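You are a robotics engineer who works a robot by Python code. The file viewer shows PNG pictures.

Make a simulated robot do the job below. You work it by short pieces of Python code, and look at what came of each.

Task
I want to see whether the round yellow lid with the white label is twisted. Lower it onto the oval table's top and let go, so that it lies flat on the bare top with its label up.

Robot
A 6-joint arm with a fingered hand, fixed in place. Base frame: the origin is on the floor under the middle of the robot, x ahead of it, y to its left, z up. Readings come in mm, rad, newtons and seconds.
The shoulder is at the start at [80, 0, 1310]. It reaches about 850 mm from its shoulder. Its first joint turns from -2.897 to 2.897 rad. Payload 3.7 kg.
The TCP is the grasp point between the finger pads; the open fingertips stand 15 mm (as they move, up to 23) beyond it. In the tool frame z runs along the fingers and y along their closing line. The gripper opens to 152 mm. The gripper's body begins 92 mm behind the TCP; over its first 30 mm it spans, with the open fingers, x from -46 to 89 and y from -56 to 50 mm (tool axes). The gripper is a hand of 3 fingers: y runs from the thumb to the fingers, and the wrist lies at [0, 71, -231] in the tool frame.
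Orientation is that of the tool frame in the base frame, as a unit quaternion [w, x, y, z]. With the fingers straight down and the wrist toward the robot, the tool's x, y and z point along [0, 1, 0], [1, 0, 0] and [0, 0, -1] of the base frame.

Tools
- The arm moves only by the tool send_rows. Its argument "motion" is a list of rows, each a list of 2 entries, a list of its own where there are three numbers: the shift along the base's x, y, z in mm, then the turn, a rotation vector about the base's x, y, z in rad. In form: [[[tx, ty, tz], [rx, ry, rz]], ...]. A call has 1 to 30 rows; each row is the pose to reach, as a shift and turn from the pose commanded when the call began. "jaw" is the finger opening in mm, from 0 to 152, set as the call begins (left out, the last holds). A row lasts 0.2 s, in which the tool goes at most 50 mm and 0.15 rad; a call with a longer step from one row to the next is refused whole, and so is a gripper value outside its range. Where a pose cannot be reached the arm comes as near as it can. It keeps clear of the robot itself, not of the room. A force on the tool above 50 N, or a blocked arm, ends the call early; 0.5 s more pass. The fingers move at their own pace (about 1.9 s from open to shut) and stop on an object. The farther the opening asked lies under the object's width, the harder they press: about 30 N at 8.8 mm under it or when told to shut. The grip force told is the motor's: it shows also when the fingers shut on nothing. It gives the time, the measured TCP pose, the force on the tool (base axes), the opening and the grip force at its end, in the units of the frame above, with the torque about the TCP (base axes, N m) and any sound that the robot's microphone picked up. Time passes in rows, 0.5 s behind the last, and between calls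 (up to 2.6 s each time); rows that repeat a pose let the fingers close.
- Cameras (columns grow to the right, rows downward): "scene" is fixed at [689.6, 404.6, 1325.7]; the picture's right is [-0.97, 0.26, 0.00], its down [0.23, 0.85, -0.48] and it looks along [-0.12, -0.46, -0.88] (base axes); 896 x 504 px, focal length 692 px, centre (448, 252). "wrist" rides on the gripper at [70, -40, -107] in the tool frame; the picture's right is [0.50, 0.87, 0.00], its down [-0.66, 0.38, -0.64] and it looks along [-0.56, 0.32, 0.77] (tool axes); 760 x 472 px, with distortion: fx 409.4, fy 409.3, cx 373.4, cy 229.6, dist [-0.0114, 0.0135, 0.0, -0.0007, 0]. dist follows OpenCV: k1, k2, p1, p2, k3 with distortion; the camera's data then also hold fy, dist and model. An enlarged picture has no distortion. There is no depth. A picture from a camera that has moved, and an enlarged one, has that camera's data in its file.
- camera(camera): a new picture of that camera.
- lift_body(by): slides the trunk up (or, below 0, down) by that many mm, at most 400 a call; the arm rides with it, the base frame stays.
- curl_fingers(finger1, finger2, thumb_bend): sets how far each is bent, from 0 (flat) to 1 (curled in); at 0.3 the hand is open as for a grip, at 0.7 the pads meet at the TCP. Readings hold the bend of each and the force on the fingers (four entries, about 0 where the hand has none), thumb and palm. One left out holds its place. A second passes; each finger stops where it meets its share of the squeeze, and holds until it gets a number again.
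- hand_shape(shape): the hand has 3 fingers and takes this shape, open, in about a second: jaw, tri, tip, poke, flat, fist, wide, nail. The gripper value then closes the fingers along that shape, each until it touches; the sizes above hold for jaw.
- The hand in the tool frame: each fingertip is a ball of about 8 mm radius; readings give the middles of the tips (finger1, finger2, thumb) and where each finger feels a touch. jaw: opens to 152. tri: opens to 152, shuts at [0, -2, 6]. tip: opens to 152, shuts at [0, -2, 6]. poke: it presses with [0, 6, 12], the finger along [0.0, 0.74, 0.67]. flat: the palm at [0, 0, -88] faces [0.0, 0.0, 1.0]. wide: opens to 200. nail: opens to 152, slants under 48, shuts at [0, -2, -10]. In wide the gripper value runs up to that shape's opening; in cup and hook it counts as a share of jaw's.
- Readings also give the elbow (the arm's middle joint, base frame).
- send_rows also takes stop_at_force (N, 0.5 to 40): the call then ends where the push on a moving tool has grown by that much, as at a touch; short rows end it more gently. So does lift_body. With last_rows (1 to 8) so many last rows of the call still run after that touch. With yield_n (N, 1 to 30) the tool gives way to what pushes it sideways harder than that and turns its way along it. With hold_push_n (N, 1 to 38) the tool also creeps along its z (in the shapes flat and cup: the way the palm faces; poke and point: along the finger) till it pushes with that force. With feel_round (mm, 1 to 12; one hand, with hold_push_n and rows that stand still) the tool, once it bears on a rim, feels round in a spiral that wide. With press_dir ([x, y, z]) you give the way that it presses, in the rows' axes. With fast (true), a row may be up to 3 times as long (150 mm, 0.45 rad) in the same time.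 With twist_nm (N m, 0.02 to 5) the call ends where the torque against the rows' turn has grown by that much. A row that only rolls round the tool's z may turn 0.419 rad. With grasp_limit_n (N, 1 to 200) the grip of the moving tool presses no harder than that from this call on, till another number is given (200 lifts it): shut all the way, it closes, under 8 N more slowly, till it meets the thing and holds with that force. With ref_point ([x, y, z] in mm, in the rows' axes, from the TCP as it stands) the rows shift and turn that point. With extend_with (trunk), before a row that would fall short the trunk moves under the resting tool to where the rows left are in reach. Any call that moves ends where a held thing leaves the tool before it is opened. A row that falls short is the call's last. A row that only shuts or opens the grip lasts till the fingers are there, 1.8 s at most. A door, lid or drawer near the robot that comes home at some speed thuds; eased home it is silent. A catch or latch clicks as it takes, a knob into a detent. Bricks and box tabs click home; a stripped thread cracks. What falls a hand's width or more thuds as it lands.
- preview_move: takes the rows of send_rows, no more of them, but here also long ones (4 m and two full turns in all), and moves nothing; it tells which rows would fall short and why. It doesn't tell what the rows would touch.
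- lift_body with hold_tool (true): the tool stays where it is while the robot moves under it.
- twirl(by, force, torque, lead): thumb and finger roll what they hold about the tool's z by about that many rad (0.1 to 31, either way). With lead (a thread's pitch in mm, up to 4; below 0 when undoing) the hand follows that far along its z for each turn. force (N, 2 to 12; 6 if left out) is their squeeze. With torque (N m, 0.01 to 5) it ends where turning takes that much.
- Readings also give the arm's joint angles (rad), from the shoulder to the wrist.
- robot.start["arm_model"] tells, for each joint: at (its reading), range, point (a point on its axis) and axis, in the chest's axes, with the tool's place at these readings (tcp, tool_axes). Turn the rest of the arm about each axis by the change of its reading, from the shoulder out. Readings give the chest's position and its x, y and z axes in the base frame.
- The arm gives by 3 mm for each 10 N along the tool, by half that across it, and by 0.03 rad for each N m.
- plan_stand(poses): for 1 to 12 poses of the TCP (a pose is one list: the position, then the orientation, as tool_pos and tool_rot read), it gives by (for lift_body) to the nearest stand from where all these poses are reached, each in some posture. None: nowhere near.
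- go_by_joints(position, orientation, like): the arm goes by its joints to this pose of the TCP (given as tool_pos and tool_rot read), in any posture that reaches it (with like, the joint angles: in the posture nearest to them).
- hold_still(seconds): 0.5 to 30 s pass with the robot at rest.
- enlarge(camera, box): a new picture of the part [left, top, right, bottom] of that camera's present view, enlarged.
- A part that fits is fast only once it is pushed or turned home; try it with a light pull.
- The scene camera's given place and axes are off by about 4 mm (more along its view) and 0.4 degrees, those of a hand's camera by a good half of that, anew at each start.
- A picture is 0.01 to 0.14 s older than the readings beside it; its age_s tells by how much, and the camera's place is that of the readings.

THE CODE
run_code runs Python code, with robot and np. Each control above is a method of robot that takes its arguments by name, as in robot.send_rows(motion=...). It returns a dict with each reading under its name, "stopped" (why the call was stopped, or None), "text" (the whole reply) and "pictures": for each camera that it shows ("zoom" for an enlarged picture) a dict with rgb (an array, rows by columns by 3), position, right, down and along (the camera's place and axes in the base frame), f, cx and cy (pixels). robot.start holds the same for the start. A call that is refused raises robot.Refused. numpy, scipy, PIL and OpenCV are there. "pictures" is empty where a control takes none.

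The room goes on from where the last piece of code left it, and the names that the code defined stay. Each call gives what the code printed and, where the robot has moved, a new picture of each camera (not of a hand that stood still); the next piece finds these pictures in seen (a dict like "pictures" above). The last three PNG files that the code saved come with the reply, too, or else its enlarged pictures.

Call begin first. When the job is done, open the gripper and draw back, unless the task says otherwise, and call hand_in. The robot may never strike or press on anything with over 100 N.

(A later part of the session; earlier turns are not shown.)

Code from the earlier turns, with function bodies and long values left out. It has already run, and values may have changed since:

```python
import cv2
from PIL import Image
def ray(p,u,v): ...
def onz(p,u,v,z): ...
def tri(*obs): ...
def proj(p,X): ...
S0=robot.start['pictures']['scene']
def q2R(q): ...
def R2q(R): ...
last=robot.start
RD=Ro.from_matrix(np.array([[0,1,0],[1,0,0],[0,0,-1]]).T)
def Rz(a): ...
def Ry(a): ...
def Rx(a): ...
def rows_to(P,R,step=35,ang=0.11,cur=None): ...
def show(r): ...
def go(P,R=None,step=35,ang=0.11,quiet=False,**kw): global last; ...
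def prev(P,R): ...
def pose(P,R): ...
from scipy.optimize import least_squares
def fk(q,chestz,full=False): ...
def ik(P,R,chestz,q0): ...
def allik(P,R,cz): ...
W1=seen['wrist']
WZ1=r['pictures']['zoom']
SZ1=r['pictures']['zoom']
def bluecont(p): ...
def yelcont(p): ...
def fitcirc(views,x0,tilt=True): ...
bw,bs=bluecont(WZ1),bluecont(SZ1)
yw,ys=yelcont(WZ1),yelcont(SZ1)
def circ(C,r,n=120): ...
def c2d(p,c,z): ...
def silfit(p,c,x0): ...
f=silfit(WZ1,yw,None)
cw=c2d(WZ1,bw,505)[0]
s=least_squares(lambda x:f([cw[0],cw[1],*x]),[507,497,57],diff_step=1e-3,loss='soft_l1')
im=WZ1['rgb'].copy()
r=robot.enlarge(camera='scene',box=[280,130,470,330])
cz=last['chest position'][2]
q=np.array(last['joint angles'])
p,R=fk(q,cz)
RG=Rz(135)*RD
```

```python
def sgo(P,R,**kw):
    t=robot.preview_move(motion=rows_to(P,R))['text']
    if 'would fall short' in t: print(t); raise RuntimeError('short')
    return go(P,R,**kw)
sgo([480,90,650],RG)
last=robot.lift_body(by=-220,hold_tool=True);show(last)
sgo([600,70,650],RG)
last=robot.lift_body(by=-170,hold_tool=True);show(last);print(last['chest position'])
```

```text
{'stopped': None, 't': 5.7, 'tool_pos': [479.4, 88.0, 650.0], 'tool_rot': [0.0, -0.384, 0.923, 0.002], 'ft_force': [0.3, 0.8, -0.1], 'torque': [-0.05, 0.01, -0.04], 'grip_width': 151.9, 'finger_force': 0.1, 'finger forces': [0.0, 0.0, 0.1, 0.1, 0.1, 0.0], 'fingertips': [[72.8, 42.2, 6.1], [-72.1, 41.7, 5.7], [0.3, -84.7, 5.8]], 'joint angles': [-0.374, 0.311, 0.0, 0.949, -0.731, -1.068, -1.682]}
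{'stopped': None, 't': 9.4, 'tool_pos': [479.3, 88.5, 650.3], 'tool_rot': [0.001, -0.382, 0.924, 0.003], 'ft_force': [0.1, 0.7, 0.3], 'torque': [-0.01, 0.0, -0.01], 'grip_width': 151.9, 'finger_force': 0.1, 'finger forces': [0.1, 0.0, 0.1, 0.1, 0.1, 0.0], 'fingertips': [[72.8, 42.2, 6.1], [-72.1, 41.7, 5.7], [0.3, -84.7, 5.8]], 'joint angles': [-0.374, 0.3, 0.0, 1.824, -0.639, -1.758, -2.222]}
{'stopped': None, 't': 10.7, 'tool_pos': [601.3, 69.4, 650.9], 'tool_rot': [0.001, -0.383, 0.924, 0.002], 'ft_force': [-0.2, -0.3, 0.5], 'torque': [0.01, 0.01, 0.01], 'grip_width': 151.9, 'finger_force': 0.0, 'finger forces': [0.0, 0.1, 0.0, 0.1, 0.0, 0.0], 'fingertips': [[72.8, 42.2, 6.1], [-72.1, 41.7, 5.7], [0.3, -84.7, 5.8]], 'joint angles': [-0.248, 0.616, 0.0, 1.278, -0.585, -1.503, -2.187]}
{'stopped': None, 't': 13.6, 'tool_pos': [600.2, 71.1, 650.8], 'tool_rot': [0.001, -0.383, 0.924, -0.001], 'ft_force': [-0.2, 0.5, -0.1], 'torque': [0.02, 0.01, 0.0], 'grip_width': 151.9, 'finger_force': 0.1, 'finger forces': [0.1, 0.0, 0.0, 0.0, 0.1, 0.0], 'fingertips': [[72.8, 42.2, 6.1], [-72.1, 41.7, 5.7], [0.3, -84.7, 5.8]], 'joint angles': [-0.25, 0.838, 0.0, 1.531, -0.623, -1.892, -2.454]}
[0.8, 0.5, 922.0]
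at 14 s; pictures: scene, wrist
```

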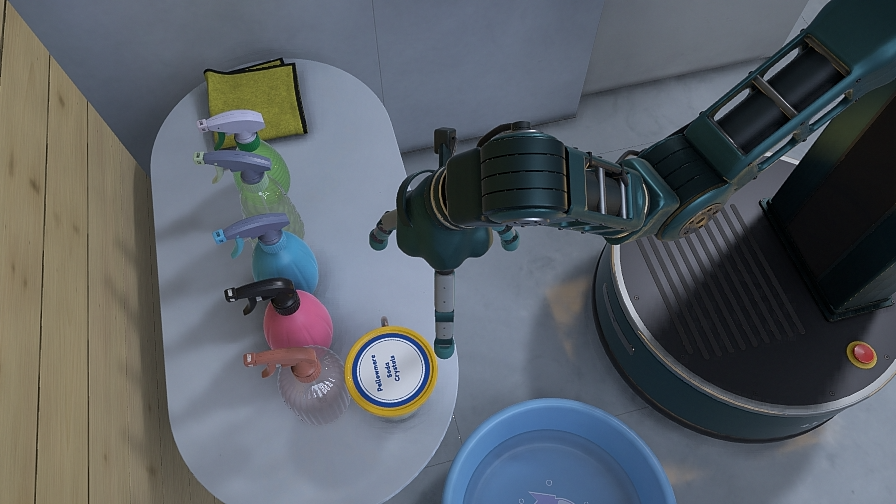

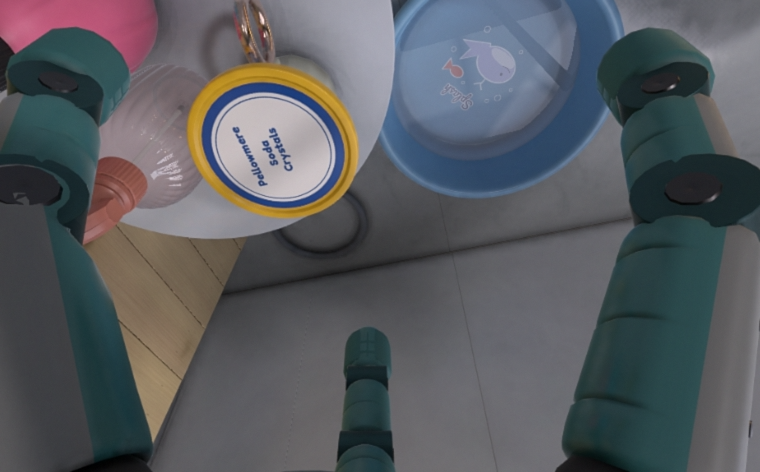

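```python
W2=seen['wrist']
r=robot.enlarge(camera='wrist',box=[160,30,390,230]);WZ3=r['pictures']['zoom']
b3=bluecont(WZ3)
for z in (503,505,507): print(z,c2d(WZ3,b3,z))
print(fitcirc([(WZ1,bw),(WZ3,b3)],[685,110,500,48,0,0]))
Z=[[[0,0,0],[0,0,0]]]
for j in (140,130,120,110,100):
    last=robot.send_rows(motion=Z*3,jaw=j);print(j,last['grip_width'],last['fingertips'],last['bend'])
last=robot.send_rows(motion=Z*3,jaw=115);print(last['grip_width'],last['fingertips'])
```

```text
503 (array([685.6, 111.8,  48.8]), np.float64(0.09))
505 (array([684.8, 110.8,  48.4]), np.float64(0.09))
507 (array([683.9, 109.9,  48. ]), np.float64(0.09))
(array([6.84335e+02, 1.09951e+02, 5.05950e+02, 4.83360e+01, 1.10000e-02,
       2.00000e-03]), np.float64(0.83))
140 138.1 [[67.9, 38.9, 6.3], [-68.3, 39.0, 5.6], [-0.4, -77.9, 6.6]] [0.33, 0.33, 0.34]
130 128.4 [[62.6, 37.4, 5.9], [-63.3, 36.8, 6.1], [0.1, -73.9, 5.6]] [0.36, 0.36, 0.37]
120 120.1 [[59.2, 34.3, 5.4], [-57.9, 33.3, 5.4], [-0.1, -68.4, 7.0]] [0.39, 0.39, 0.38]
110 112.2 [[55.3, 32.2, 6.7], [-53.5, 31.0, 6.3], [0.2, -63.1, 5.9]] [0.41, 0.41, 0.41]
100 99.8 [[49.8, 28.7, 7.6], [-51.2, 29.6, 6.5], [0.2, -57.4, 6.3]] [0.44, 0.44, 0.44]
114.4 [[56.7, 32.6, 7.3], [-56.9, 33.4, 5.3], [0.0, -65.8, 6.2]]
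at 22 s; pictures: scene, wrist, 032_zoom.png
```

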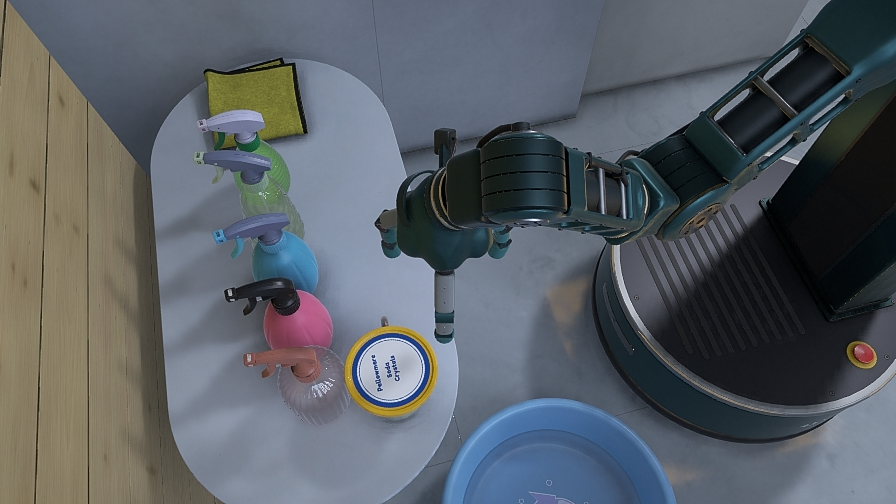

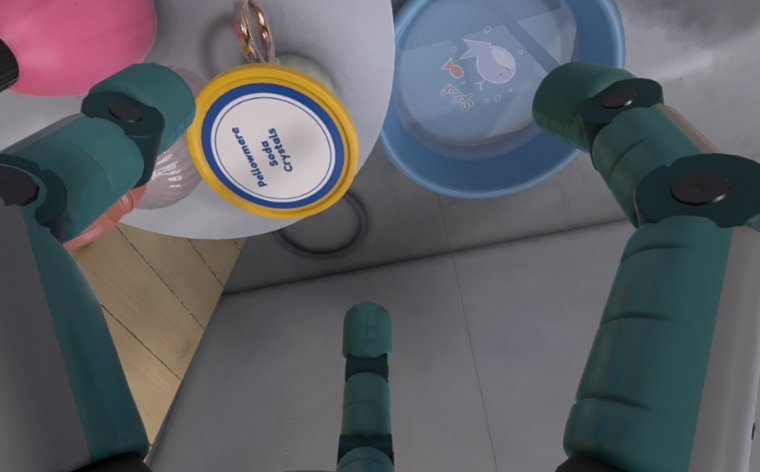

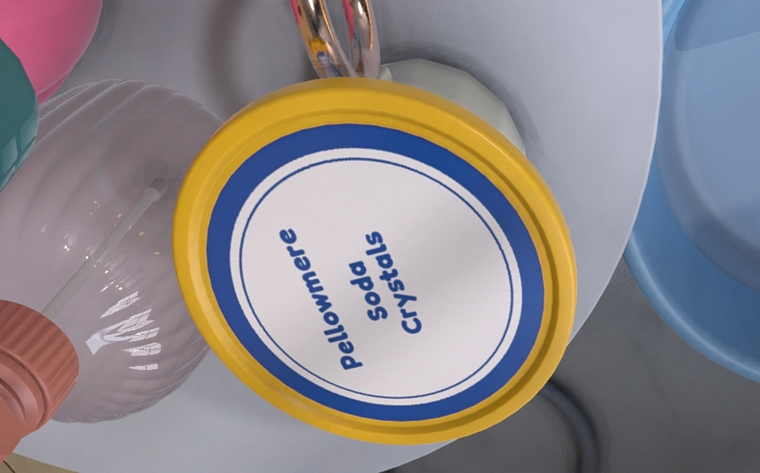

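```python
RG=Rz(125)*RD
for P,cz_ in [([684.5,110,610],922),([684.5,110,610],820),([684.5,110,509],820),([662,-130,560],820),([662,-130,415],820)]:
    print(P,cz_,[q.round(2).tolist() for q in allik(P,RG,cz_)])
sgo([660,110,630],RG,step=20,jaw=140)
last=robot.lift_body(by=-100,hold_tool=True);show(last);print(last['chest position'])
sgo([684.5,110,580],RG,step=12,stop_at_force=6)
```

```text
[684.5, 110, 610] 922 [[-0.29, 1.15, 0.0, 0.66, -0.66, -1.55, -1.97]]
[684.5, 110, 610] 820 [[-0.29, 1.29, 0.0, 0.73, -0.66, -1.72, -2.1]]
[684.5, 110, 509] 820 [[-0.29, 1.15, 0.0, 0.66, -0.66, -1.55, -1.97]]
[662, -130, 560] 820 [[0.13, 1.02, 0.0, 1.14, -0.49, -1.64, -2.48]]
[662, -130, 415] 820 [[0.13, 0.87, 0.0, 0.91, -0.51, -1.3, -2.3]]
{'stopped': None, 't': 23.6, 'tool_pos': [658.2, 110.5, 629.9], 'tool_rot': [-0.003, -0.302, 0.953, -0.001], 'ft_force': [-0.6, 0.4, -0.2], 'torque': [0.0, -0.03, -0.01], 'grip_width': 139.8, 'finger_force': 0.1, 'finger forces': [0.0, 0.0, 0.0, 0.0, 0.0, 0.0], 'fingertips': [[66.2, 39.9, 6.4], [-68.0, 38.9, 6.0], [0.4, -77.9, 6.2]], 'joint angles': [-0.304, 1.045, 0.0, 0.969, -0.67, -1.726, -2.091]}
{'stopped': None, 't': 25.6, 'tool_pos': [659.1, 109.3, 630.9], 'tool_rot': [-0.002, -0.302, 0.953, -0.001], 'ft_force': [0.1, 1.2, -0.2], 'torque': [0.01, -0.01, 0.03], 'grip_width': 139.8, 'finger_force': 0.0, 'finger forces': [0.1, 0.0, 0.1, 0.0, 0.1, 0.0], 'fingertips': [[66.2, 39.9, 6.4], [-68.0, 38.9, 6.0], [0.4, -77.9, 6.2]], 'joint angles': [-0.302, 1.218, 0.0, 0.983, -0.696, -1.869, -2.211]}
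[-0.8, 0.5, 821.0]
{'stopped': None, 't': 28.4, 'tool_pos': [682.7, 109.2, 579.0], 'tool_rot': [0.002, -0.299, 0.954, 0.001], 'ft_force': [-0.3, 0.1, 0.6], 'torque': [0.0, -0.03, -0.02], 'grip_width': 139.8, 'finger_force': 0.0, 'finger forces': [0.1, 0.0, 0.0, 0.0, 0.0, 0.0], 'fingertips': [[66.2, 39.9, 6.4], [-68.0, 38.9, 6.0], [0.4, -77.9, 6.2]], 'joint angles': [-0.29, 1.227, 0.0, 0.75, -0.661, -1.686, -2.068]}
at 28 s; pictures: scene, wrist
```

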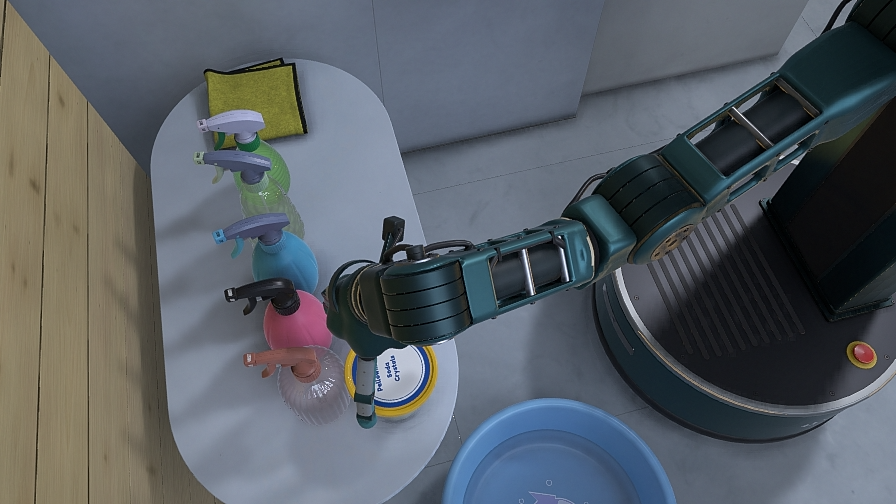

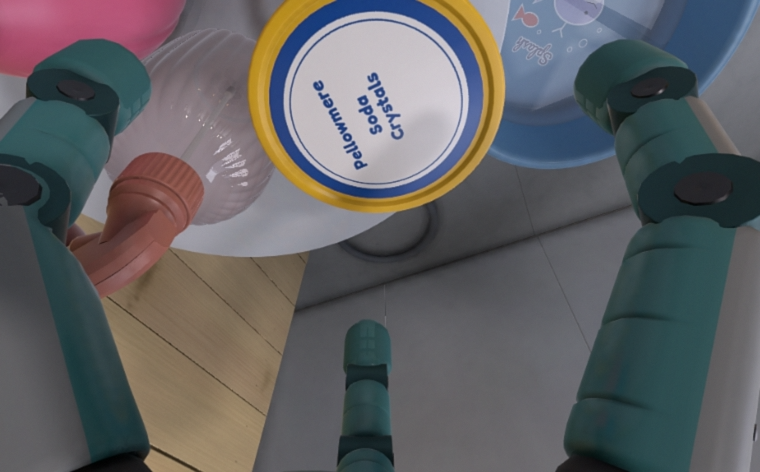

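```python
sgo([684.5,110,536],RG,step=8,stop_at_force=4)
W3=robot.camera(camera='wrist')['pictures']['wrist']
def bluecont2(p):
    h=cv2.cvtColor(p['rgb'],cv2.COLOR_RGB2HSV)
    m=((h[...,0]>108)&(h[...,0]<125)&(h[...,1]>110)&(h[...,2]>50)).astype(np.uint8)
    m=cv2.morphologyEx(m,cv2.MORPH_OPEN,np.ones((3,3),np.uint8))
    cs,_=cv2.findContours(m,cv2.RETR_EXTERNAL,cv2.CHAIN_APPROX_NONE)
    c=max(cs,key=lambda c:cv2.contourArea(cv2.convexHull(c)))[:,0].astype(float)
    return c[(c[:,1]>2)]
b4=bluecont2(W3)
for z in (503,505,507): print(z,c2d(W3,b4,z))
```

```text
{'stopped': None, 't': 30.5, 'tool_pos': [686.0, 110.5, 535.0], 'tool_rot': [0.001, -0.299, 0.954, 0.0], 'ft_force': [1.0, -0.5, -0.5], 'torque': [0.0, -0.01, 0.0], 'grip_width': 139.8, 'finger_force': 0.0, 'finger forces': [0.0, 0.0, 0.0, 0.0, 0.0, 0.1], 'fingertips': [[66.2, 39.9, 6.4], [-68.0, 38.9, 6.0], [0.4, -77.9, 6.2]], 'joint angles': [-0.29, 1.18, 0.0, 0.686, -0.656, -1.6, -2.0]}
503 (array([686.6, 111.5,  46.7]), np.float64(2.89))
505 (array([686.1, 110.4,  46. ]), np.float64(2.84))
507 (array([685.6, 109.4,  45.4]), np.float64(2.8))
at 30 s; pictures: scene, wrist
```

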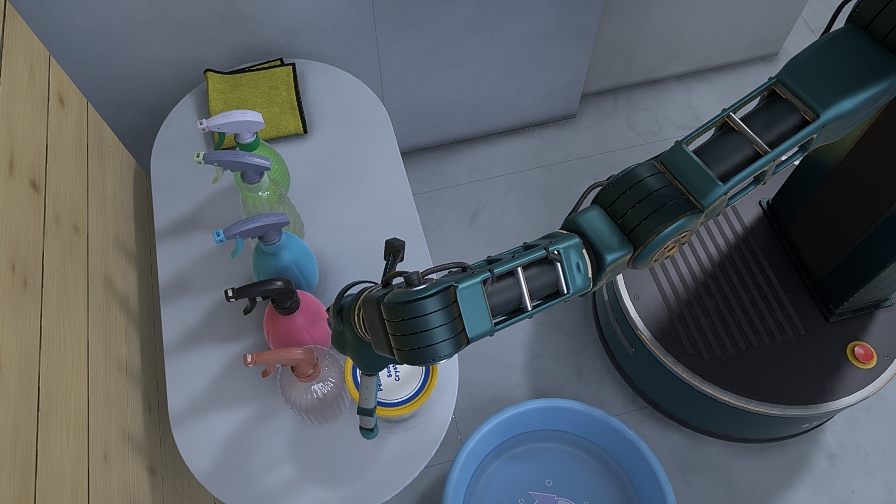

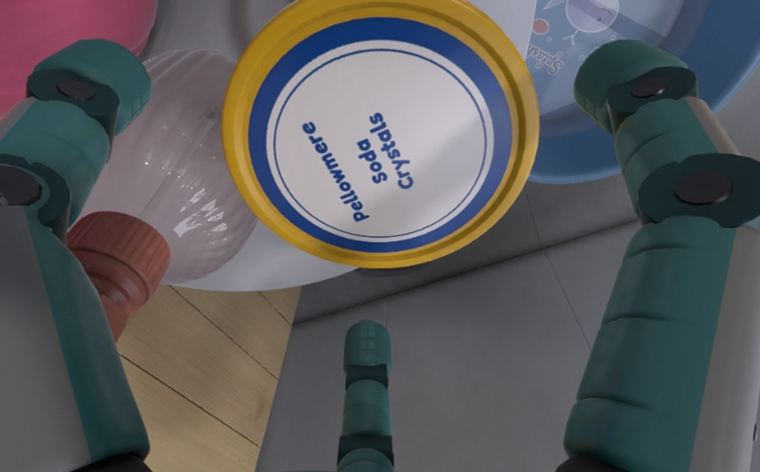

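```python
def innercont(p):
    a=p['rgb'].astype(int)
    m=((a[...,0]-a[...,2]>15)&(a[...,1]-a[...,2]>5)).astype(np.uint8)
    m[:2]=1
    n,l=cv2.connectedComponents(1-m,connectivity=4)
    b=bluecont2(p);u,v=cv2.convexHull(b.astype(np.float32))[:,0].mean(0).astype(int)
    cs,_=cv2.findContours((l==l[v,u]).astype(np.uint8),cv2.RETR_EXTERNAL,cv2.CHAIN_APPROX_NONE)
    c=max(cs,key=cv2.contourArea)[:,0].astype(float);return c[c[:,1]>3]
b4=innercont(W3)
for z in (503,505,507): print(z,c2d(W3,b4,z))
print(fitcirc([(WZ1,bw),(WZ3,b3),(W3,b4)],[685,110,500,48,0,0]))
y4=yelcont(W3);y4=y4[y4[:,1]>3]
f=silfit(W3,y4,None)
s=least_squares(lambda x:f([x[0],x[1],x[2],x[2]-8.6,57.65]),[685,110,506],diff_step=1e-3,loss='soft_l1');print(s.x,np.sqrt(np.mean(s.fun**2)))
```

```text
503 (array([684.7, 112. ,  49.6]), np.float64(0.13))
505 (array([684.2, 110.9,  48.9]), np.float64(0.13))
507 (array([683.7, 109.8,  48.1]), np.float64(0.13))
(array([ 6.84197e+02,  1.10053e+02,  5.06101e+02,  4.83770e+01,
        1.10000e-02, -1.00000e-03]), np.float64(0.75))
[684.32131836 110.34762155 506.37472262] 2.608649838145068
at 30 s; pictures: none, as the robot has not moved
```

```python
sgo([684.2,110.2,510],RG,step=5,stop_at_force=3)
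```

```text
{'stopped': None, 't': 32.2, 'tool_pos': [684.9, 110.6, 510.8], 'tool_rot': [-0.001, -0.302, 0.953, -0.001], 'ft_force': [-0.8, 0.6, -0.1], 'torque': [-0.05, 0.01, 0.02], 'grip_width': 139.8, 'finger_force': 0.1, 'finger forces': [0.0, 0.1, 0.1, 0.0, 0.0, 0.0], 'fingertips': [[66.2, 39.9, 6.4], [-68.0, 38.9, 6.0], [0.4, -77.9, 6.2]], 'joint angles': [-0.291, 1.15, 0.0, 0.661, -0.66, -1.557, -1.972]}
at 32 s; pictures: scene, wrist
```

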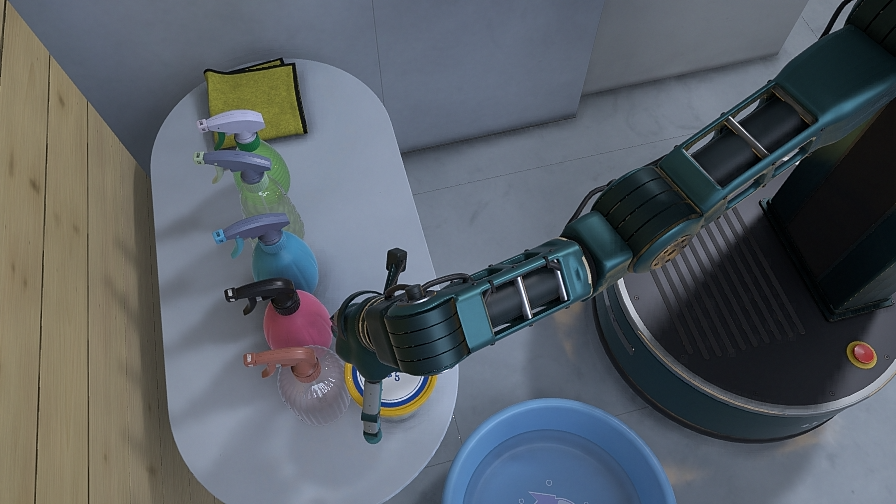

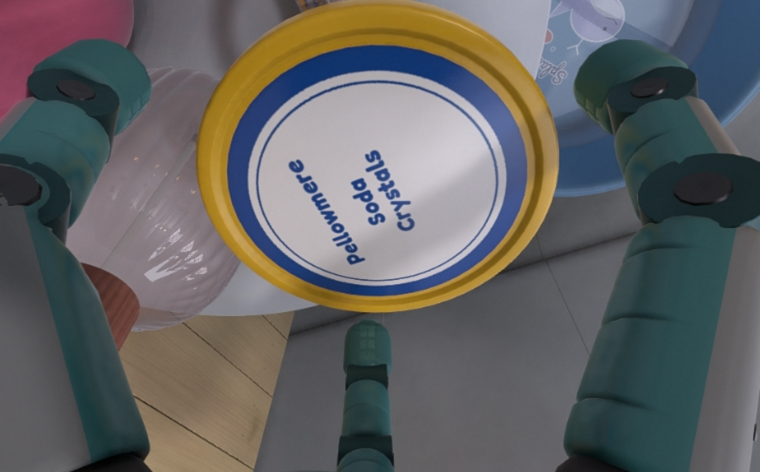

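```python
last=robot.send_rows(motion=[[[-0.5,-0.3,-1.5],[0,0,0]]]*4,jaw=123,grasp_limit_n=7);show(last)
r=robot.enlarge(camera='scene',box=[335,370,445,460])
```

```text
{'stopped': None, 't': 33.5, 'tool_pos': [684.0, 109.2, 510.4], 'tool_rot': [-0.001, -0.302, 0.953, -0.001], 'ft_force': [0.2, 0.0, -0.1], 'torque': [0.0, -0.01, 0.0], 'grip_width': 122.4, 'finger_force': 0.1, 'finger forces': [0.5, 0.5, 0.0, 0.1, 0.0, 0.1], 'fingertips': [[58.2, 33.8, 6.1], [-57.1, 32.9, 7.3], [-0.1, -68.7, 6.3]], 'joint angles': [-0.291, 1.147, 0.0, 0.667, -0.66, -1.557, -1.974]}
at 34 s; pictures: scene, wrist, 054_zoom.png
```

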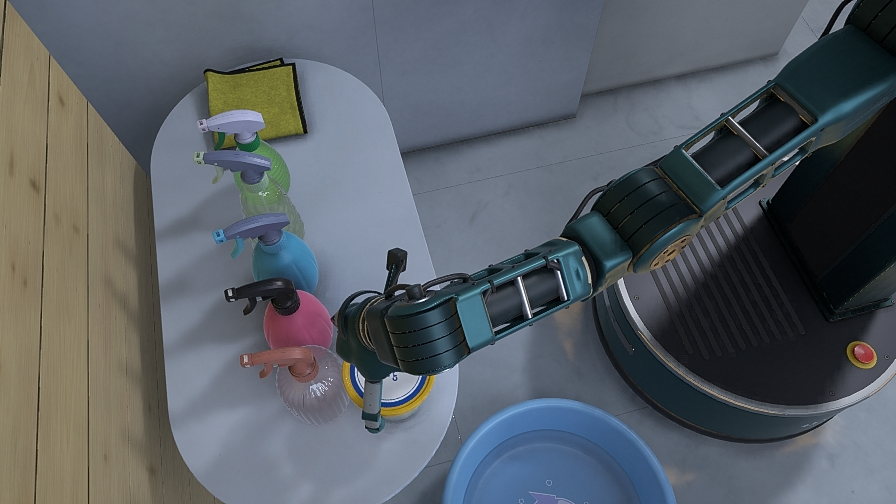

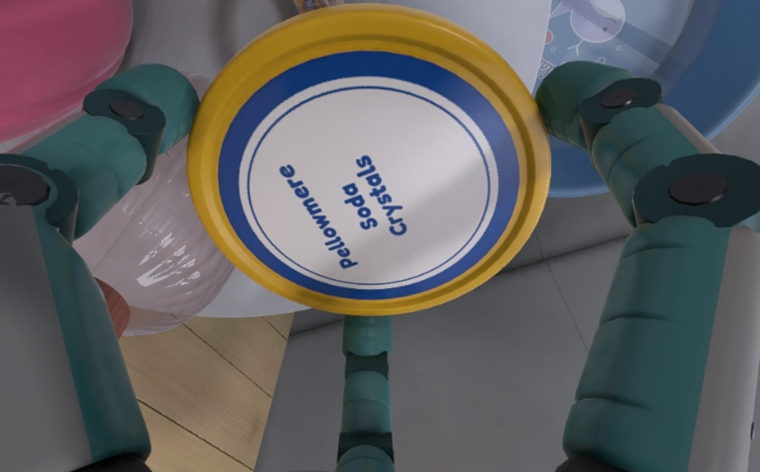

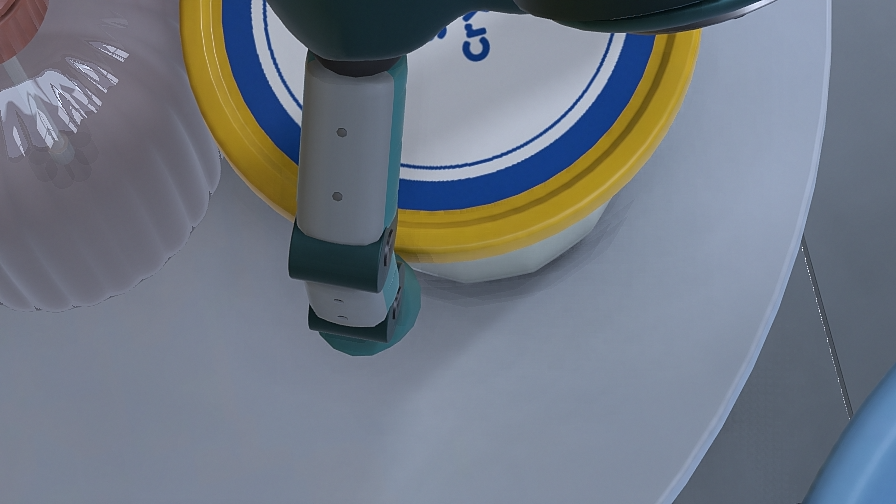

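```python
print(last['text'])
S4=seen['scene'];W4=seen['wrist']
def crop(p,b,k): return np.array(Image.fromarray(p['rgb']).crop(b).resize(((b[2]-b[0])*k,(b[3]-b[1])*k),Image.LANCZOS))
b=(215,260,465,450)
A,B=crop(S0,b,3),crop(S4,b,3)
Image.fromarray(np.hstack([A,B])).save('cmp.png')
def shift(Pa,Pb,b):
    g=lambda p:cv2.cvtColor(p['rgb'],cv2.COLOR_RGB2GRAY).astype(np.float32)
    a=g(Pa)[b[1]:b[3],b[0]:b[2]];m=12
    c=g(Pb)[b[1]-m:b[3]+m,b[0]-m:b[2]+m]
    k=4;a=cv2.resize(a,None,fx=k,fy=k,interpolation=cv2.INTER_CUBIC);c=cv2.resize(c,None,fx=k,fy=k,interpolation=cv2.INTER_CUBIC)
    R=cv2.matchTemplate(c,a,cv2.TM_CCOEFF_NORMED);_,v,_,l=cv2.minMaxLoc(R)
    return (l[0]/k-m,l[1]/k-m,round(v,2))
print('clear nozzle',shift(S0,S4,(240,348,275,380)),'clear cap',shift(S0,S4,(290,350,322,385)),'clear base',shift(S0,S4,(285,400,335,428)))
print('pink nozzle',shift(S0,S4,(222,280,262,315)),'mug base',shift(S0,S4,(388,417,420,426)))
b5=innercont(W4)
for z in (505,506,507): print(z,c2d(W4,b5,z))
r=robot.enlarge(camera='wrist',box=[60,30,300,260])
```

```text
t: 33.5
tool_pos: [684.0, 109.2, 510.4]
tool_rot: [-0.001, -0.302, 0.953, -0.001]
ft_force: [0.2, 0.0, -0.1]
mean force: [-0.2, 0.09, 0.06]
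torque: [0.0, -0.01, 0.0]
grip_width: 122.4
finger_force: 0.1
shape: jaw
bend: [0.39, 0.4, 0.37]
finger forces: [0.5, 0.5, 0.0, 0.1, 0.0, 0.1]
fingertips: [[58.2, 33.8, 6.1], [-57.1, 32.9, 7.3], [-0.1, -68.7, 6.3]]
touch: [[52.4, 31.1, 7.0], [-50.0, 30.2, 7.2], -]
joint angles: [-0.291, 1.147, 0.0, 0.667, -0.66, -1.557, -1.974]
elbow: [392.7, 91.3, 712.0]
joints allow a turn about the tool's z of: [0.175, -0.873]
trunk travel left (down, up): [-180.0, 660.0]
chest position: [-0.7, 0.5, 821.0]
chest axes: [[1.0, 0.0, -0.0001], [0.0, 1.0, -0.0001], [0.0001, 0.0001, 1.0]]
clear nozzle (-3.25, 0.75, 0.89) clear cap (-2.5, 0.0, 0.81) clear base (-1.0, -0.25, 0.87)
pink nozzle (0.0, 0.0, 1.0) mug base (0.0, 0.0, 0.99)
505 (array([686.8, 109.9,  49.4]), np.float64(0.18))
506 (array([686.5, 109.2,  48.9]), np.float64(0.18))
507 (array([686.1, 108.6,  48.5]), np.float64(0.17))
at 34 s; pictures: cmp.png
```

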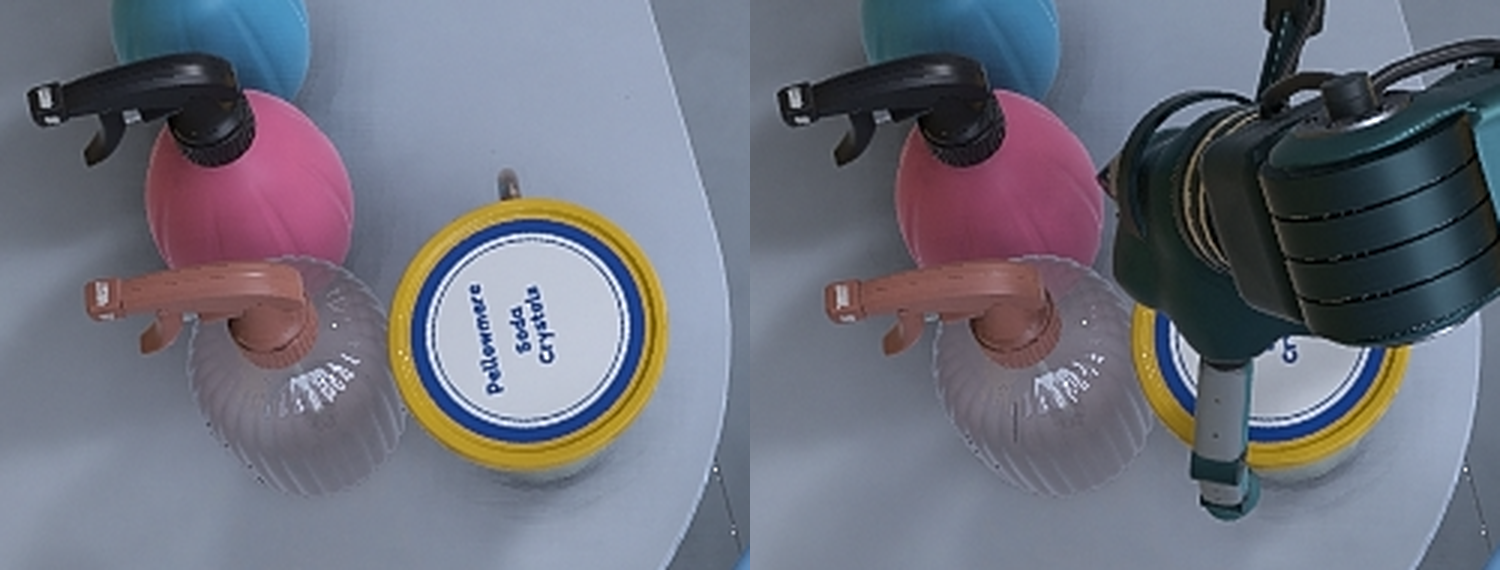

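```python
last=robot.send_rows(motion=[[[-1,0.3,0],[0,0,0]],[[-2,0.6,-0.3],[0,0,0]],[[-3,1,-0.6],[0,0,0]],[[-3,1,-0.6],[0,0,0]]]);show(last)
S5=robot.camera(camera='scene')['pictures']['scene']
print('clear nozzle',shift(S0,S5,(240,348,275,380)),'mug base',shift(S0,S5,(388,417,420,426)))
last=robot.send_rows(motion=Z*8,jaw=100,grasp_limit_n=7);print(last['text'])
S5=robot.camera(camera='scene')['pictures']['scene']
print('clear nozzle',shift(S0,S5,(240,348,275,380)),'mug base',shift(S0,S5,(388,417,420,426)))
```

```text
{'stopped': None, 't': 34.6, 'tool_pos': [681.6, 111.2, 509.9], 'tool_rot': [-0.001, -0.302, 0.953, -0.001], 'ft_force': [-1.4, 0.4, 0.1], 'torque': [0.01, 0.0, -0.01], 'grip_width': 122.1, 'finger_force': 0.1, 'finger forces': [0.0, 0.0, 0.0, 0.0, 0.0, 0.0], 'fingertips': [[61.2, 35.2, 5.9], [-61.2, 35.2, 6.0], [0.2, -69.6, 5.8]], 'joint angles': [-0.295, 1.129, 0.0, 0.702, -0.66, -1.574, -1.983]}
clear nozzle (-0.25, 0.25, 0.93) mug base (0.0, 0.0, 0.99)
t: 36.9
tool_pos: [681.6, 111.2, 510.1]
tool_rot: [-0.001, -0.302, 0.953, -0.001]
ft_force: [1.0, 0.7, 0.4]
mean force: [0.01, 0.02, 0.36]
torque: [-0.01, -0.01, 0.0]
grip_width: 113.4
finger_force: 7.3
shape: jaw
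bend: [0.4, 0.4, 0.41]
finger forces: [5.5, 5.9, 0.0, 0.0, 4.8, 0.0]
fingertips: [[56.2, 31.9, 6.5], [-55.8, 31.8, 6.4], [-1.2, -63.8, 7.1]]
touch: [[49.9, 30.2, 5.5], [-49.3, 30.0, 6.4], [-0.9, -57.8, 6.1]]
joint angles: [-0.295, 1.129, 0.0, 0.702, -0.661, -1.573, -1.983]
elbow: [387.4, 95.1, 705.4]
joints allow a turn about the tool's z of: [0.175, -0.873]
trunk travel left (down, up): [-180.0, 660.0]
chest position: [-0.7, 0.5, 821.0]
chest axes: [[1.0, 0.0, 0.0001], [0.0, 1.0, 0.0], [-0.0001, 0.0, 1.0]]
clear nozzle (-0.25, 0.25, 0.93) mug base (0.25, 0.0, 0.98)
at 37 s; pictures: scene, wrist
```

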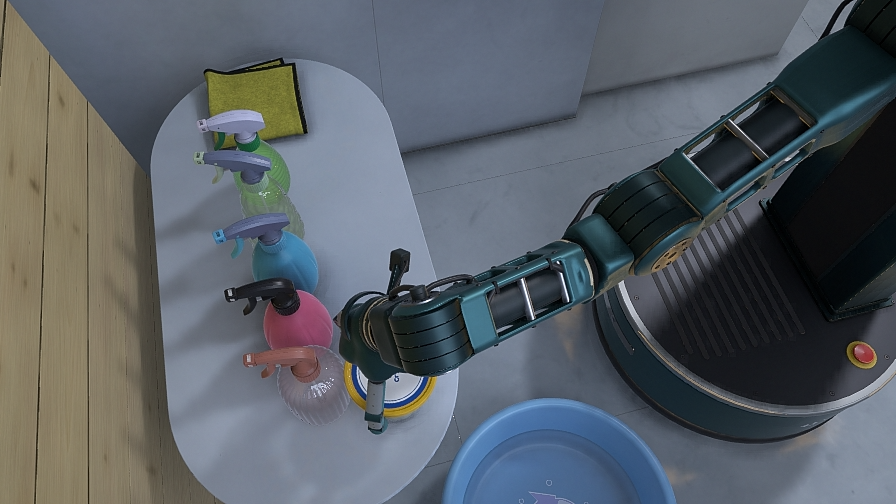

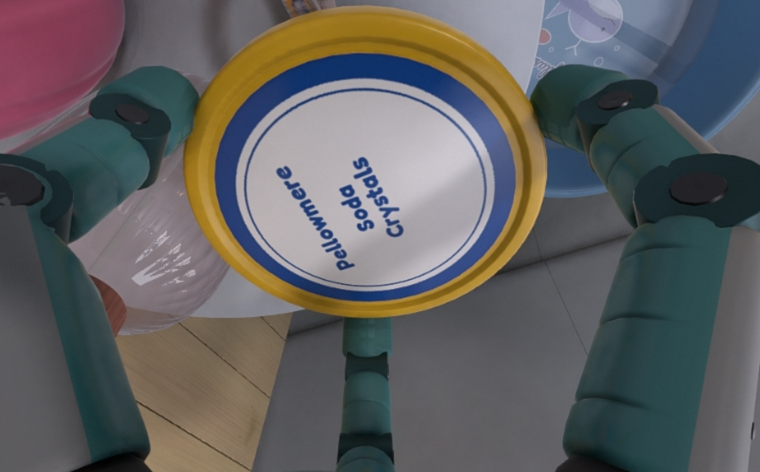

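```python
Wg=seen['wrist']
rows=[[[-0.25*i,0,3*i],[0,0,0]] for i in range(1,11)]
last=robot.send_rows(motion=rows,stop_at_force=4);print(last['text'])
S5=robot.camera(camera='scene')['pictures']['scene']
print('clear nozzle',shift(S0,S5,(240,348,275,380)),'mug base',shift(S0,S5,(388,417,420,426)))
```

```text
t: 39.4
tool_pos: [678.8, 110.8, 540.0]
tool_rot: [-0.001, -0.302, 0.953, -0.001]
ft_force: [-0.1, -0.7, -0.1]
torque: [-0.01, -0.01, -0.03]
grip_width: 113.3
finger_force: 7.1
shape: jaw
bend: [0.4, 0.4, 0.41]
finger forces: [5.6, 5.8, 0.0, 0.0, 4.9, 0.0]
fingertips: [[55.3, 31.4, 7.5], [-55.8, 31.8, 6.4], [-1.2, -63.8, 7.1]]
touch: [[50.6, 29.5, 6.7], [-49.6, 30.0, 6.1], [0.1, -57.6, 6.0]]
joint angles: [-0.297, 1.143, 0.0, 0.785, -0.663, -1.651, -2.04]
elbow: [392.1, 97.0, 711.1]
joints allow a turn about the tool's z of: [0.175, -0.873]
trunk travel left (down, up): [-180.0, 660.0]
chest position: [-0.7, 0.6, 821.0]
chest axes: [[1.0, 0.0, -0.0001], [0.0, 1.0, -0.0001], [0.0001, 0.0001, 1.0]]
clear nozzle (-0.25, 0.25, 0.93) mug base (0.0, 0.0, 0.98)
at 39 s; pictures: scene, wrist
```

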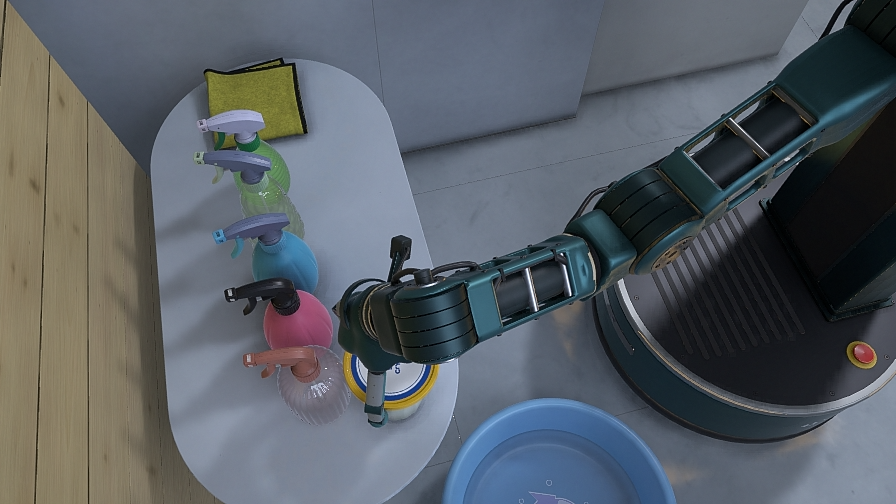

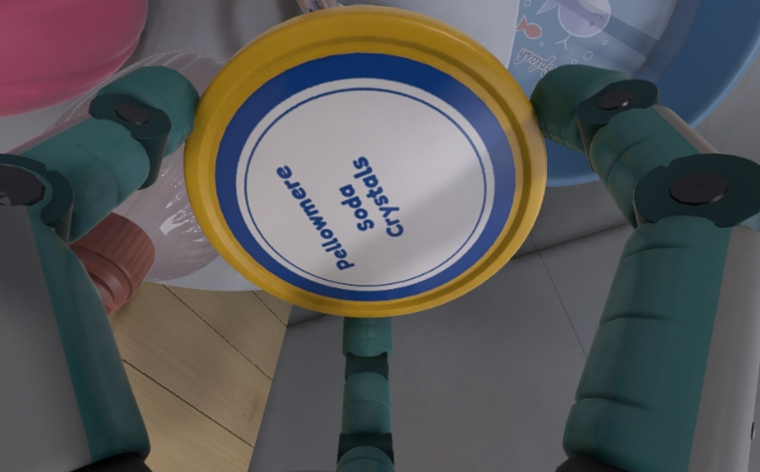

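```python
sgo([660,110,565],RG,step=8)
sgo([660,-135,565],RG,step=15)
sgo([665,-135,470],RG,step=10,stop_at_force=4)
print(last['text'])
```

```text
{'stopped': None, 't': 40.5, 'tool_pos': [659.3, 112.8, 565.0], 'tool_rot': [-0.001, -0.302, 0.953, -0.001], 'ft_force': [0.1, -0.3, 0.4], 'torque': [-0.02, 0.0, -0.04], 'grip_width': 113.3, 'finger_force': 7.1, 'finger forces': [5.6, 5.8, 0.0, 0.1, 4.7, 0.0], 'fingertips': [[55.3, 31.4, 7.5], [-55.8, 31.8, 6.4], [-1.2, -63.8, 7.1]], 'joint angles': [-0.305, 1.096, 0.0, 0.991, -0.681, -1.78, -2.133]}
{'stopped': None, 't': 44.4, 'tool_pos': [660.0, -138.2, 564.1], 'tool_rot': [0.0, -0.3, 0.954, 0.002], 'ft_force': [0.8, 0.5, 0.1], 'torque': [-0.03, 0.01, -0.02], 'grip_width': 112.5, 'finger_force': 7.2, 'finger forces': [5.8, 5.6, 0.0, 0.0, 5.1, 0.0], 'fingertips': [[56.6, 31.8, 5.8], [-56.6, 32.4, 5.4], [-0.4, -64.1, 5.6]], 'joint angles': [0.148, 1.028, 0.0, 1.15, -0.483, -1.648, -2.499]}
{'stopped': None, 't': 48.7, 'tool_pos': [663.7, -134.4, 471.3], 'tool_rot': [0.0, -0.3, 0.954, 0.001], 'ft_force': [-0.2, -0.9, -0.9], 'torque': [0.02, 0.0, -0.02], 'grip_width': 112.5, 'finger_force': 6.7, 'finger forces': [5.6, 5.9, 0.0, 0.0, 4.6, 0.1], 'fingertips': [[56.6, 31.8, 5.8], [-56.6, 32.4, 5.4], [-0.4, -64.1, 5.6]], 'joint angles': [0.14, 0.918, 0.0, 1.014, -0.494, -1.433, -2.377]}
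t: 48.7
tool_pos: [663.7, -134.4, 471.3]
tool_rot: [0.0, -0.3, 0.954, 0.001]
ft_force: [-0.2, -0.9, -0.9]
torque: [0.02, 0.0, -0.02]
grip_width: 112.5
finger_force: 6.7
shape: jaw
bend: [0.4, 0.4, 0.41]
finger forces: [5.6, 5.9, 0.0, 0.0, 4.6, 0.1]
fingertips: [[56.6, 31.8, 5.8], [-56.6, 32.4, 5.4], [-0.4, -64.1, 5.6]]
touch: [[50.1, 30.1, 6.2], [-50.0, 30.4, 6.3], [-0.4, -58.5, 5.7]]
joint angles: [0.14, 0.918, 0.0, 1.014, -0.494, -1.433, -2.377]
elbow: [370.1, -42.0, 644.4]
joints allow a turn about the tool's z of: [0.698, -0.524]
trunk travel left (down, up): [-180.0, 660.0]
chest position: [-0.7, 0.5, 821.0]
chest axes: [[1.0, 0.0, -0.0001], [0.0, 1.0, 0.0], [0.0001, 0.0, 1.0]]
at 49 s; pictures: scene, wrist
```

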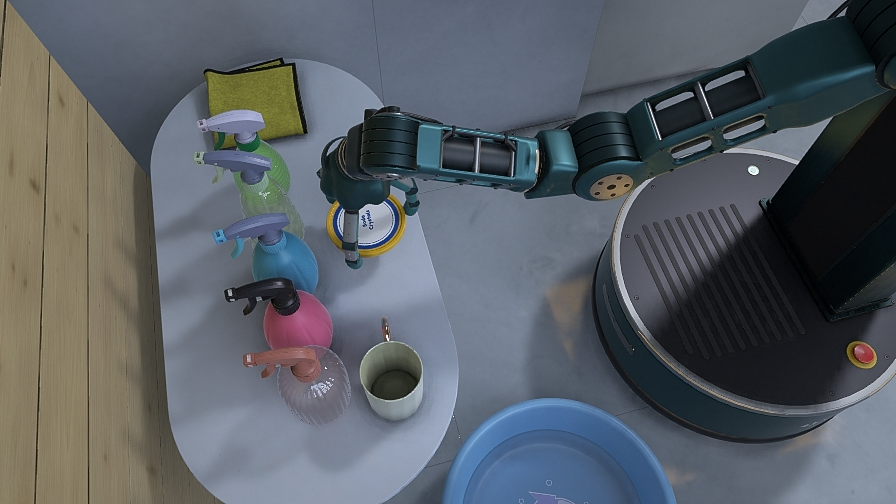

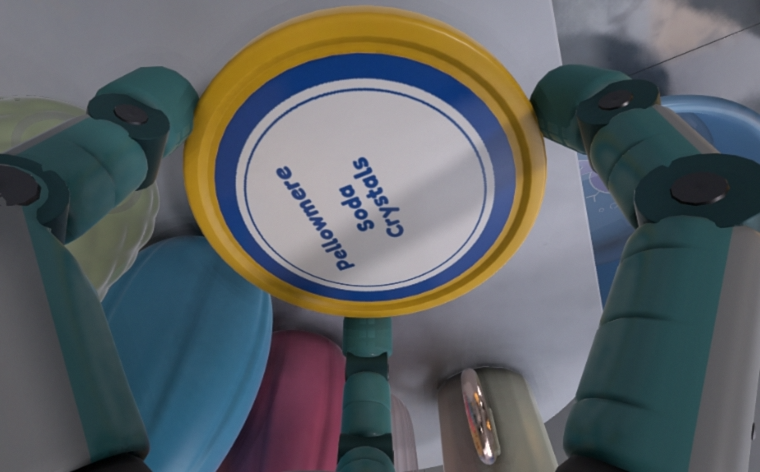

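```python
W6=seen['wrist']
print('edge',onz(W6,553,2,402).round(),onz(W6,602,305,402).round())
print('blue side',[onz(W6,271,310,z).round() for z in (440,460,480)],'pale',[onz(W6,160,200,z).round() for z in (440,460,480)])
sgo([666,-135,430],RG,step=6,stop_at_force=3)
rows=[[[0,0,-1.2*i],[0,0,0]] for i in range(1,21)]
if last['stopped'] is None:
    last=robot.send_rows(motion=rows,stop_at_force=2.5);print(last['text'])
```

```text
edge [ 583. -149.  402.] [584.  47. 402.]
blue side [array([750., -78., 440.]), array([733., -97., 460.]), array([ 715., -116.,  480.])] pale [array([ 751., -156.,  440.]), array([ 733., -164.,  460.]), array([ 716., -172.,  480.])]
{'stopped': None, 't': 50.8, 'tool_pos': [667.6, -134.3, 428.4], 'tool_rot': [0.0, -0.3, 0.954, 0.001], 'ft_force': [0.2, -0.4, -0.6], 'torque': [0.0, 0.01, -0.01], 'grip_width': 112.9, 'finger_force': 6.7, 'finger forces': [5.8, 6.0, 0.0, 0.1, 4.5, 0.1], 'fingertips': [[56.7, 32.2, 7.6], [-55.6, 32.5, 6.8], [-0.4, -64.1, 5.6]], 'joint angles': [0.14, 0.899, 0.0, 0.895, -0.506, -1.311, -2.309]}
t: 52.6
tool_pos: [667.5, -133.1, 423.8]
tool_rot: [-0.001, -0.3, 0.954, 0.001]
ft_force: [0.6, 0.4, 1.4]
torque: [0.0, 0.07, 0.03]
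grip_width: 112.9
finger_force: 7.0
shape: jaw
bend: [0.4, 0.4, 0.41]
finger forces: [6.8, 6.1, 0.1, 0.0, 4.8, 0.1]
fingertips: [[56.7, 31.9, 6.2], [-55.7, 31.7, 6.3], [-0.4, -64.1, 5.6]]
touch: [[51.5, 30.1, 8.8], [-50.9, 30.3, 6.9], [0.1, -58.2, 5.5]]
joint angles: [0.14, 0.899, 0.0, 0.878, -0.51, -1.299, -2.302]
elbow: [366.6, -38.6, 636.7]
joints allow a turn about the tool's z of: [0.524, -0.524]
trunk travel left (down, up): [-181.0, 659.0]
chest position: [-0.7, 0.5, 821.0]
chest axes: [[1.0, 0.0, 0.0001], [0.0, 1.0, 0.0], [-0.0001, 0.0, 1.0]]
stopped in row 6: the force on the tool changed by as much as was asked; the commanded pose now lies on the row's line, as far along as the tool got
at 53 s; pictures: scene, wrist
```

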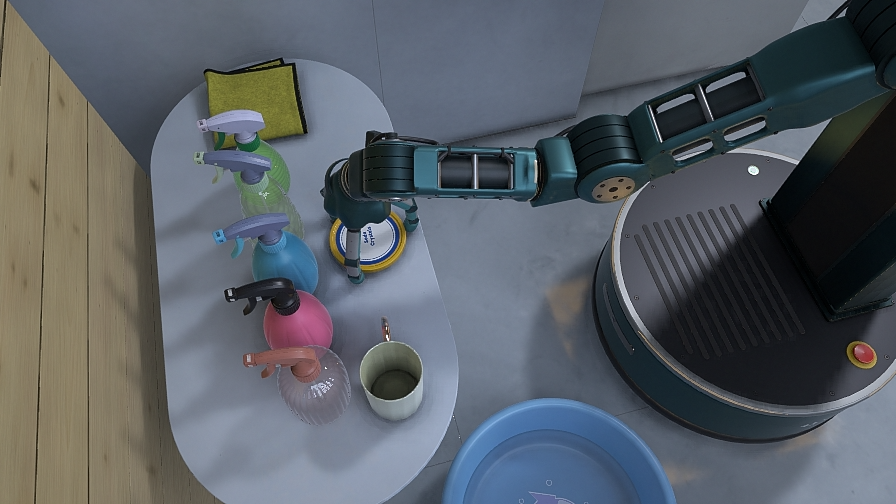

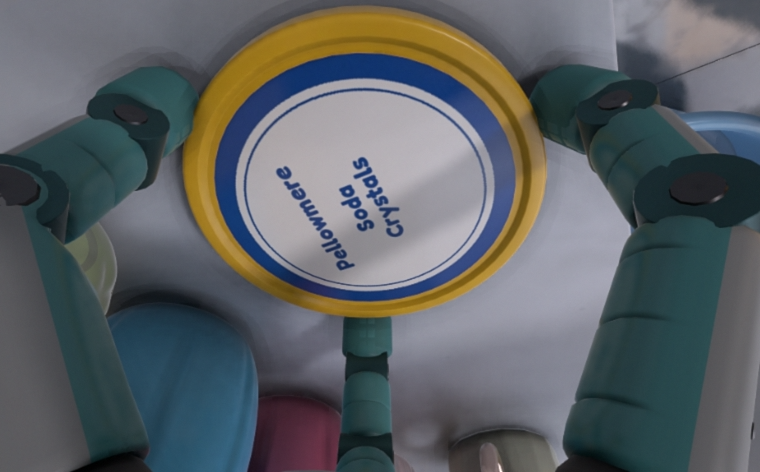

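```python
W7=seen['wrist']
for z in (404,406,408,410): print(z,onz(W7,616,40,z).round(1),onz(W6,553,2,z).round(1),onz(W1,150,76,z).round(1))
r=robot.hold_still(seconds=0.6);print(r['ft_force'],r.get('mean force'))
last=robot.send_rows(motion=[[[0,0,-0.5*i],[0,0,0]] for i in range(1,7)],stop_at_force=3);print(last['text'])
r=robot.enlarge(camera='scene',box=[315,200,435,300])
```

```text
404 [ 583.8 -145.4  404. ] [ 583.8 -149.7  404. ] [588.2 -75.1 404. ]
406 [ 584.6 -146.4  406. ] [ 584.3 -150.4  406. ] [586.4 -73.8 406. ]
408 [ 585.4 -147.3  408. ] [ 584.9 -151.1  408. ] [584.7 -72.4 408. ]
410 [ 586.2 -148.3  410. ] [ 585.4 -151.7  410. ] [582.9 -71.  410. ]
[0.4, -0.3, 1.2] [0.18, -0.17, 0.85]
t: 54.9
tool_pos: [667.5, -133.1, 423.9]
tool_rot: [-0.001, -0.3, 0.954, -0.001]
ft_force: [0.5, -0.9, 0.7]
torque: [0.0, 0.05, 0.0]
grip_width: 112.5
finger_force: 7.1
shape: jaw
bend: [0.41, 0.4, 0.41]
finger forces: [6.5, 6.2, 0.0, 0.0, 4.6, 0.0]
fingertips: [[56.7, 31.9, 6.2], [-55.7, 31.7, 6.3], [-0.4, -64.1, 5.6]]
touch: [[51.1, 30.1, 7.1], [-50.8, 29.8, 6.8], [0.2, -57.6, 5.8]]
joint angles: [0.138, 0.897, 0.0, 0.881, -0.511, -1.299, -2.3]
elbow: [366.6, -38.6, 636.7]
joints allow a turn about the tool's z of: [0.524, -0.524]
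trunk travel left (down, up): [-181.0, 659.0]
chest position: [-0.8, 0.5, 821.0]
chest axes: [[1.0, 0.0, 0.0001], [0.0, 1.0, 0.0], [-0.0001, 0.0, 1.0]]
stopped in row 6: the force on the tool changed by as much as was asked; the commanded pose now lies on the row's line, as far along as the tool got
at 55 s; pictures: scene, wrist, 078_zoom.png
```

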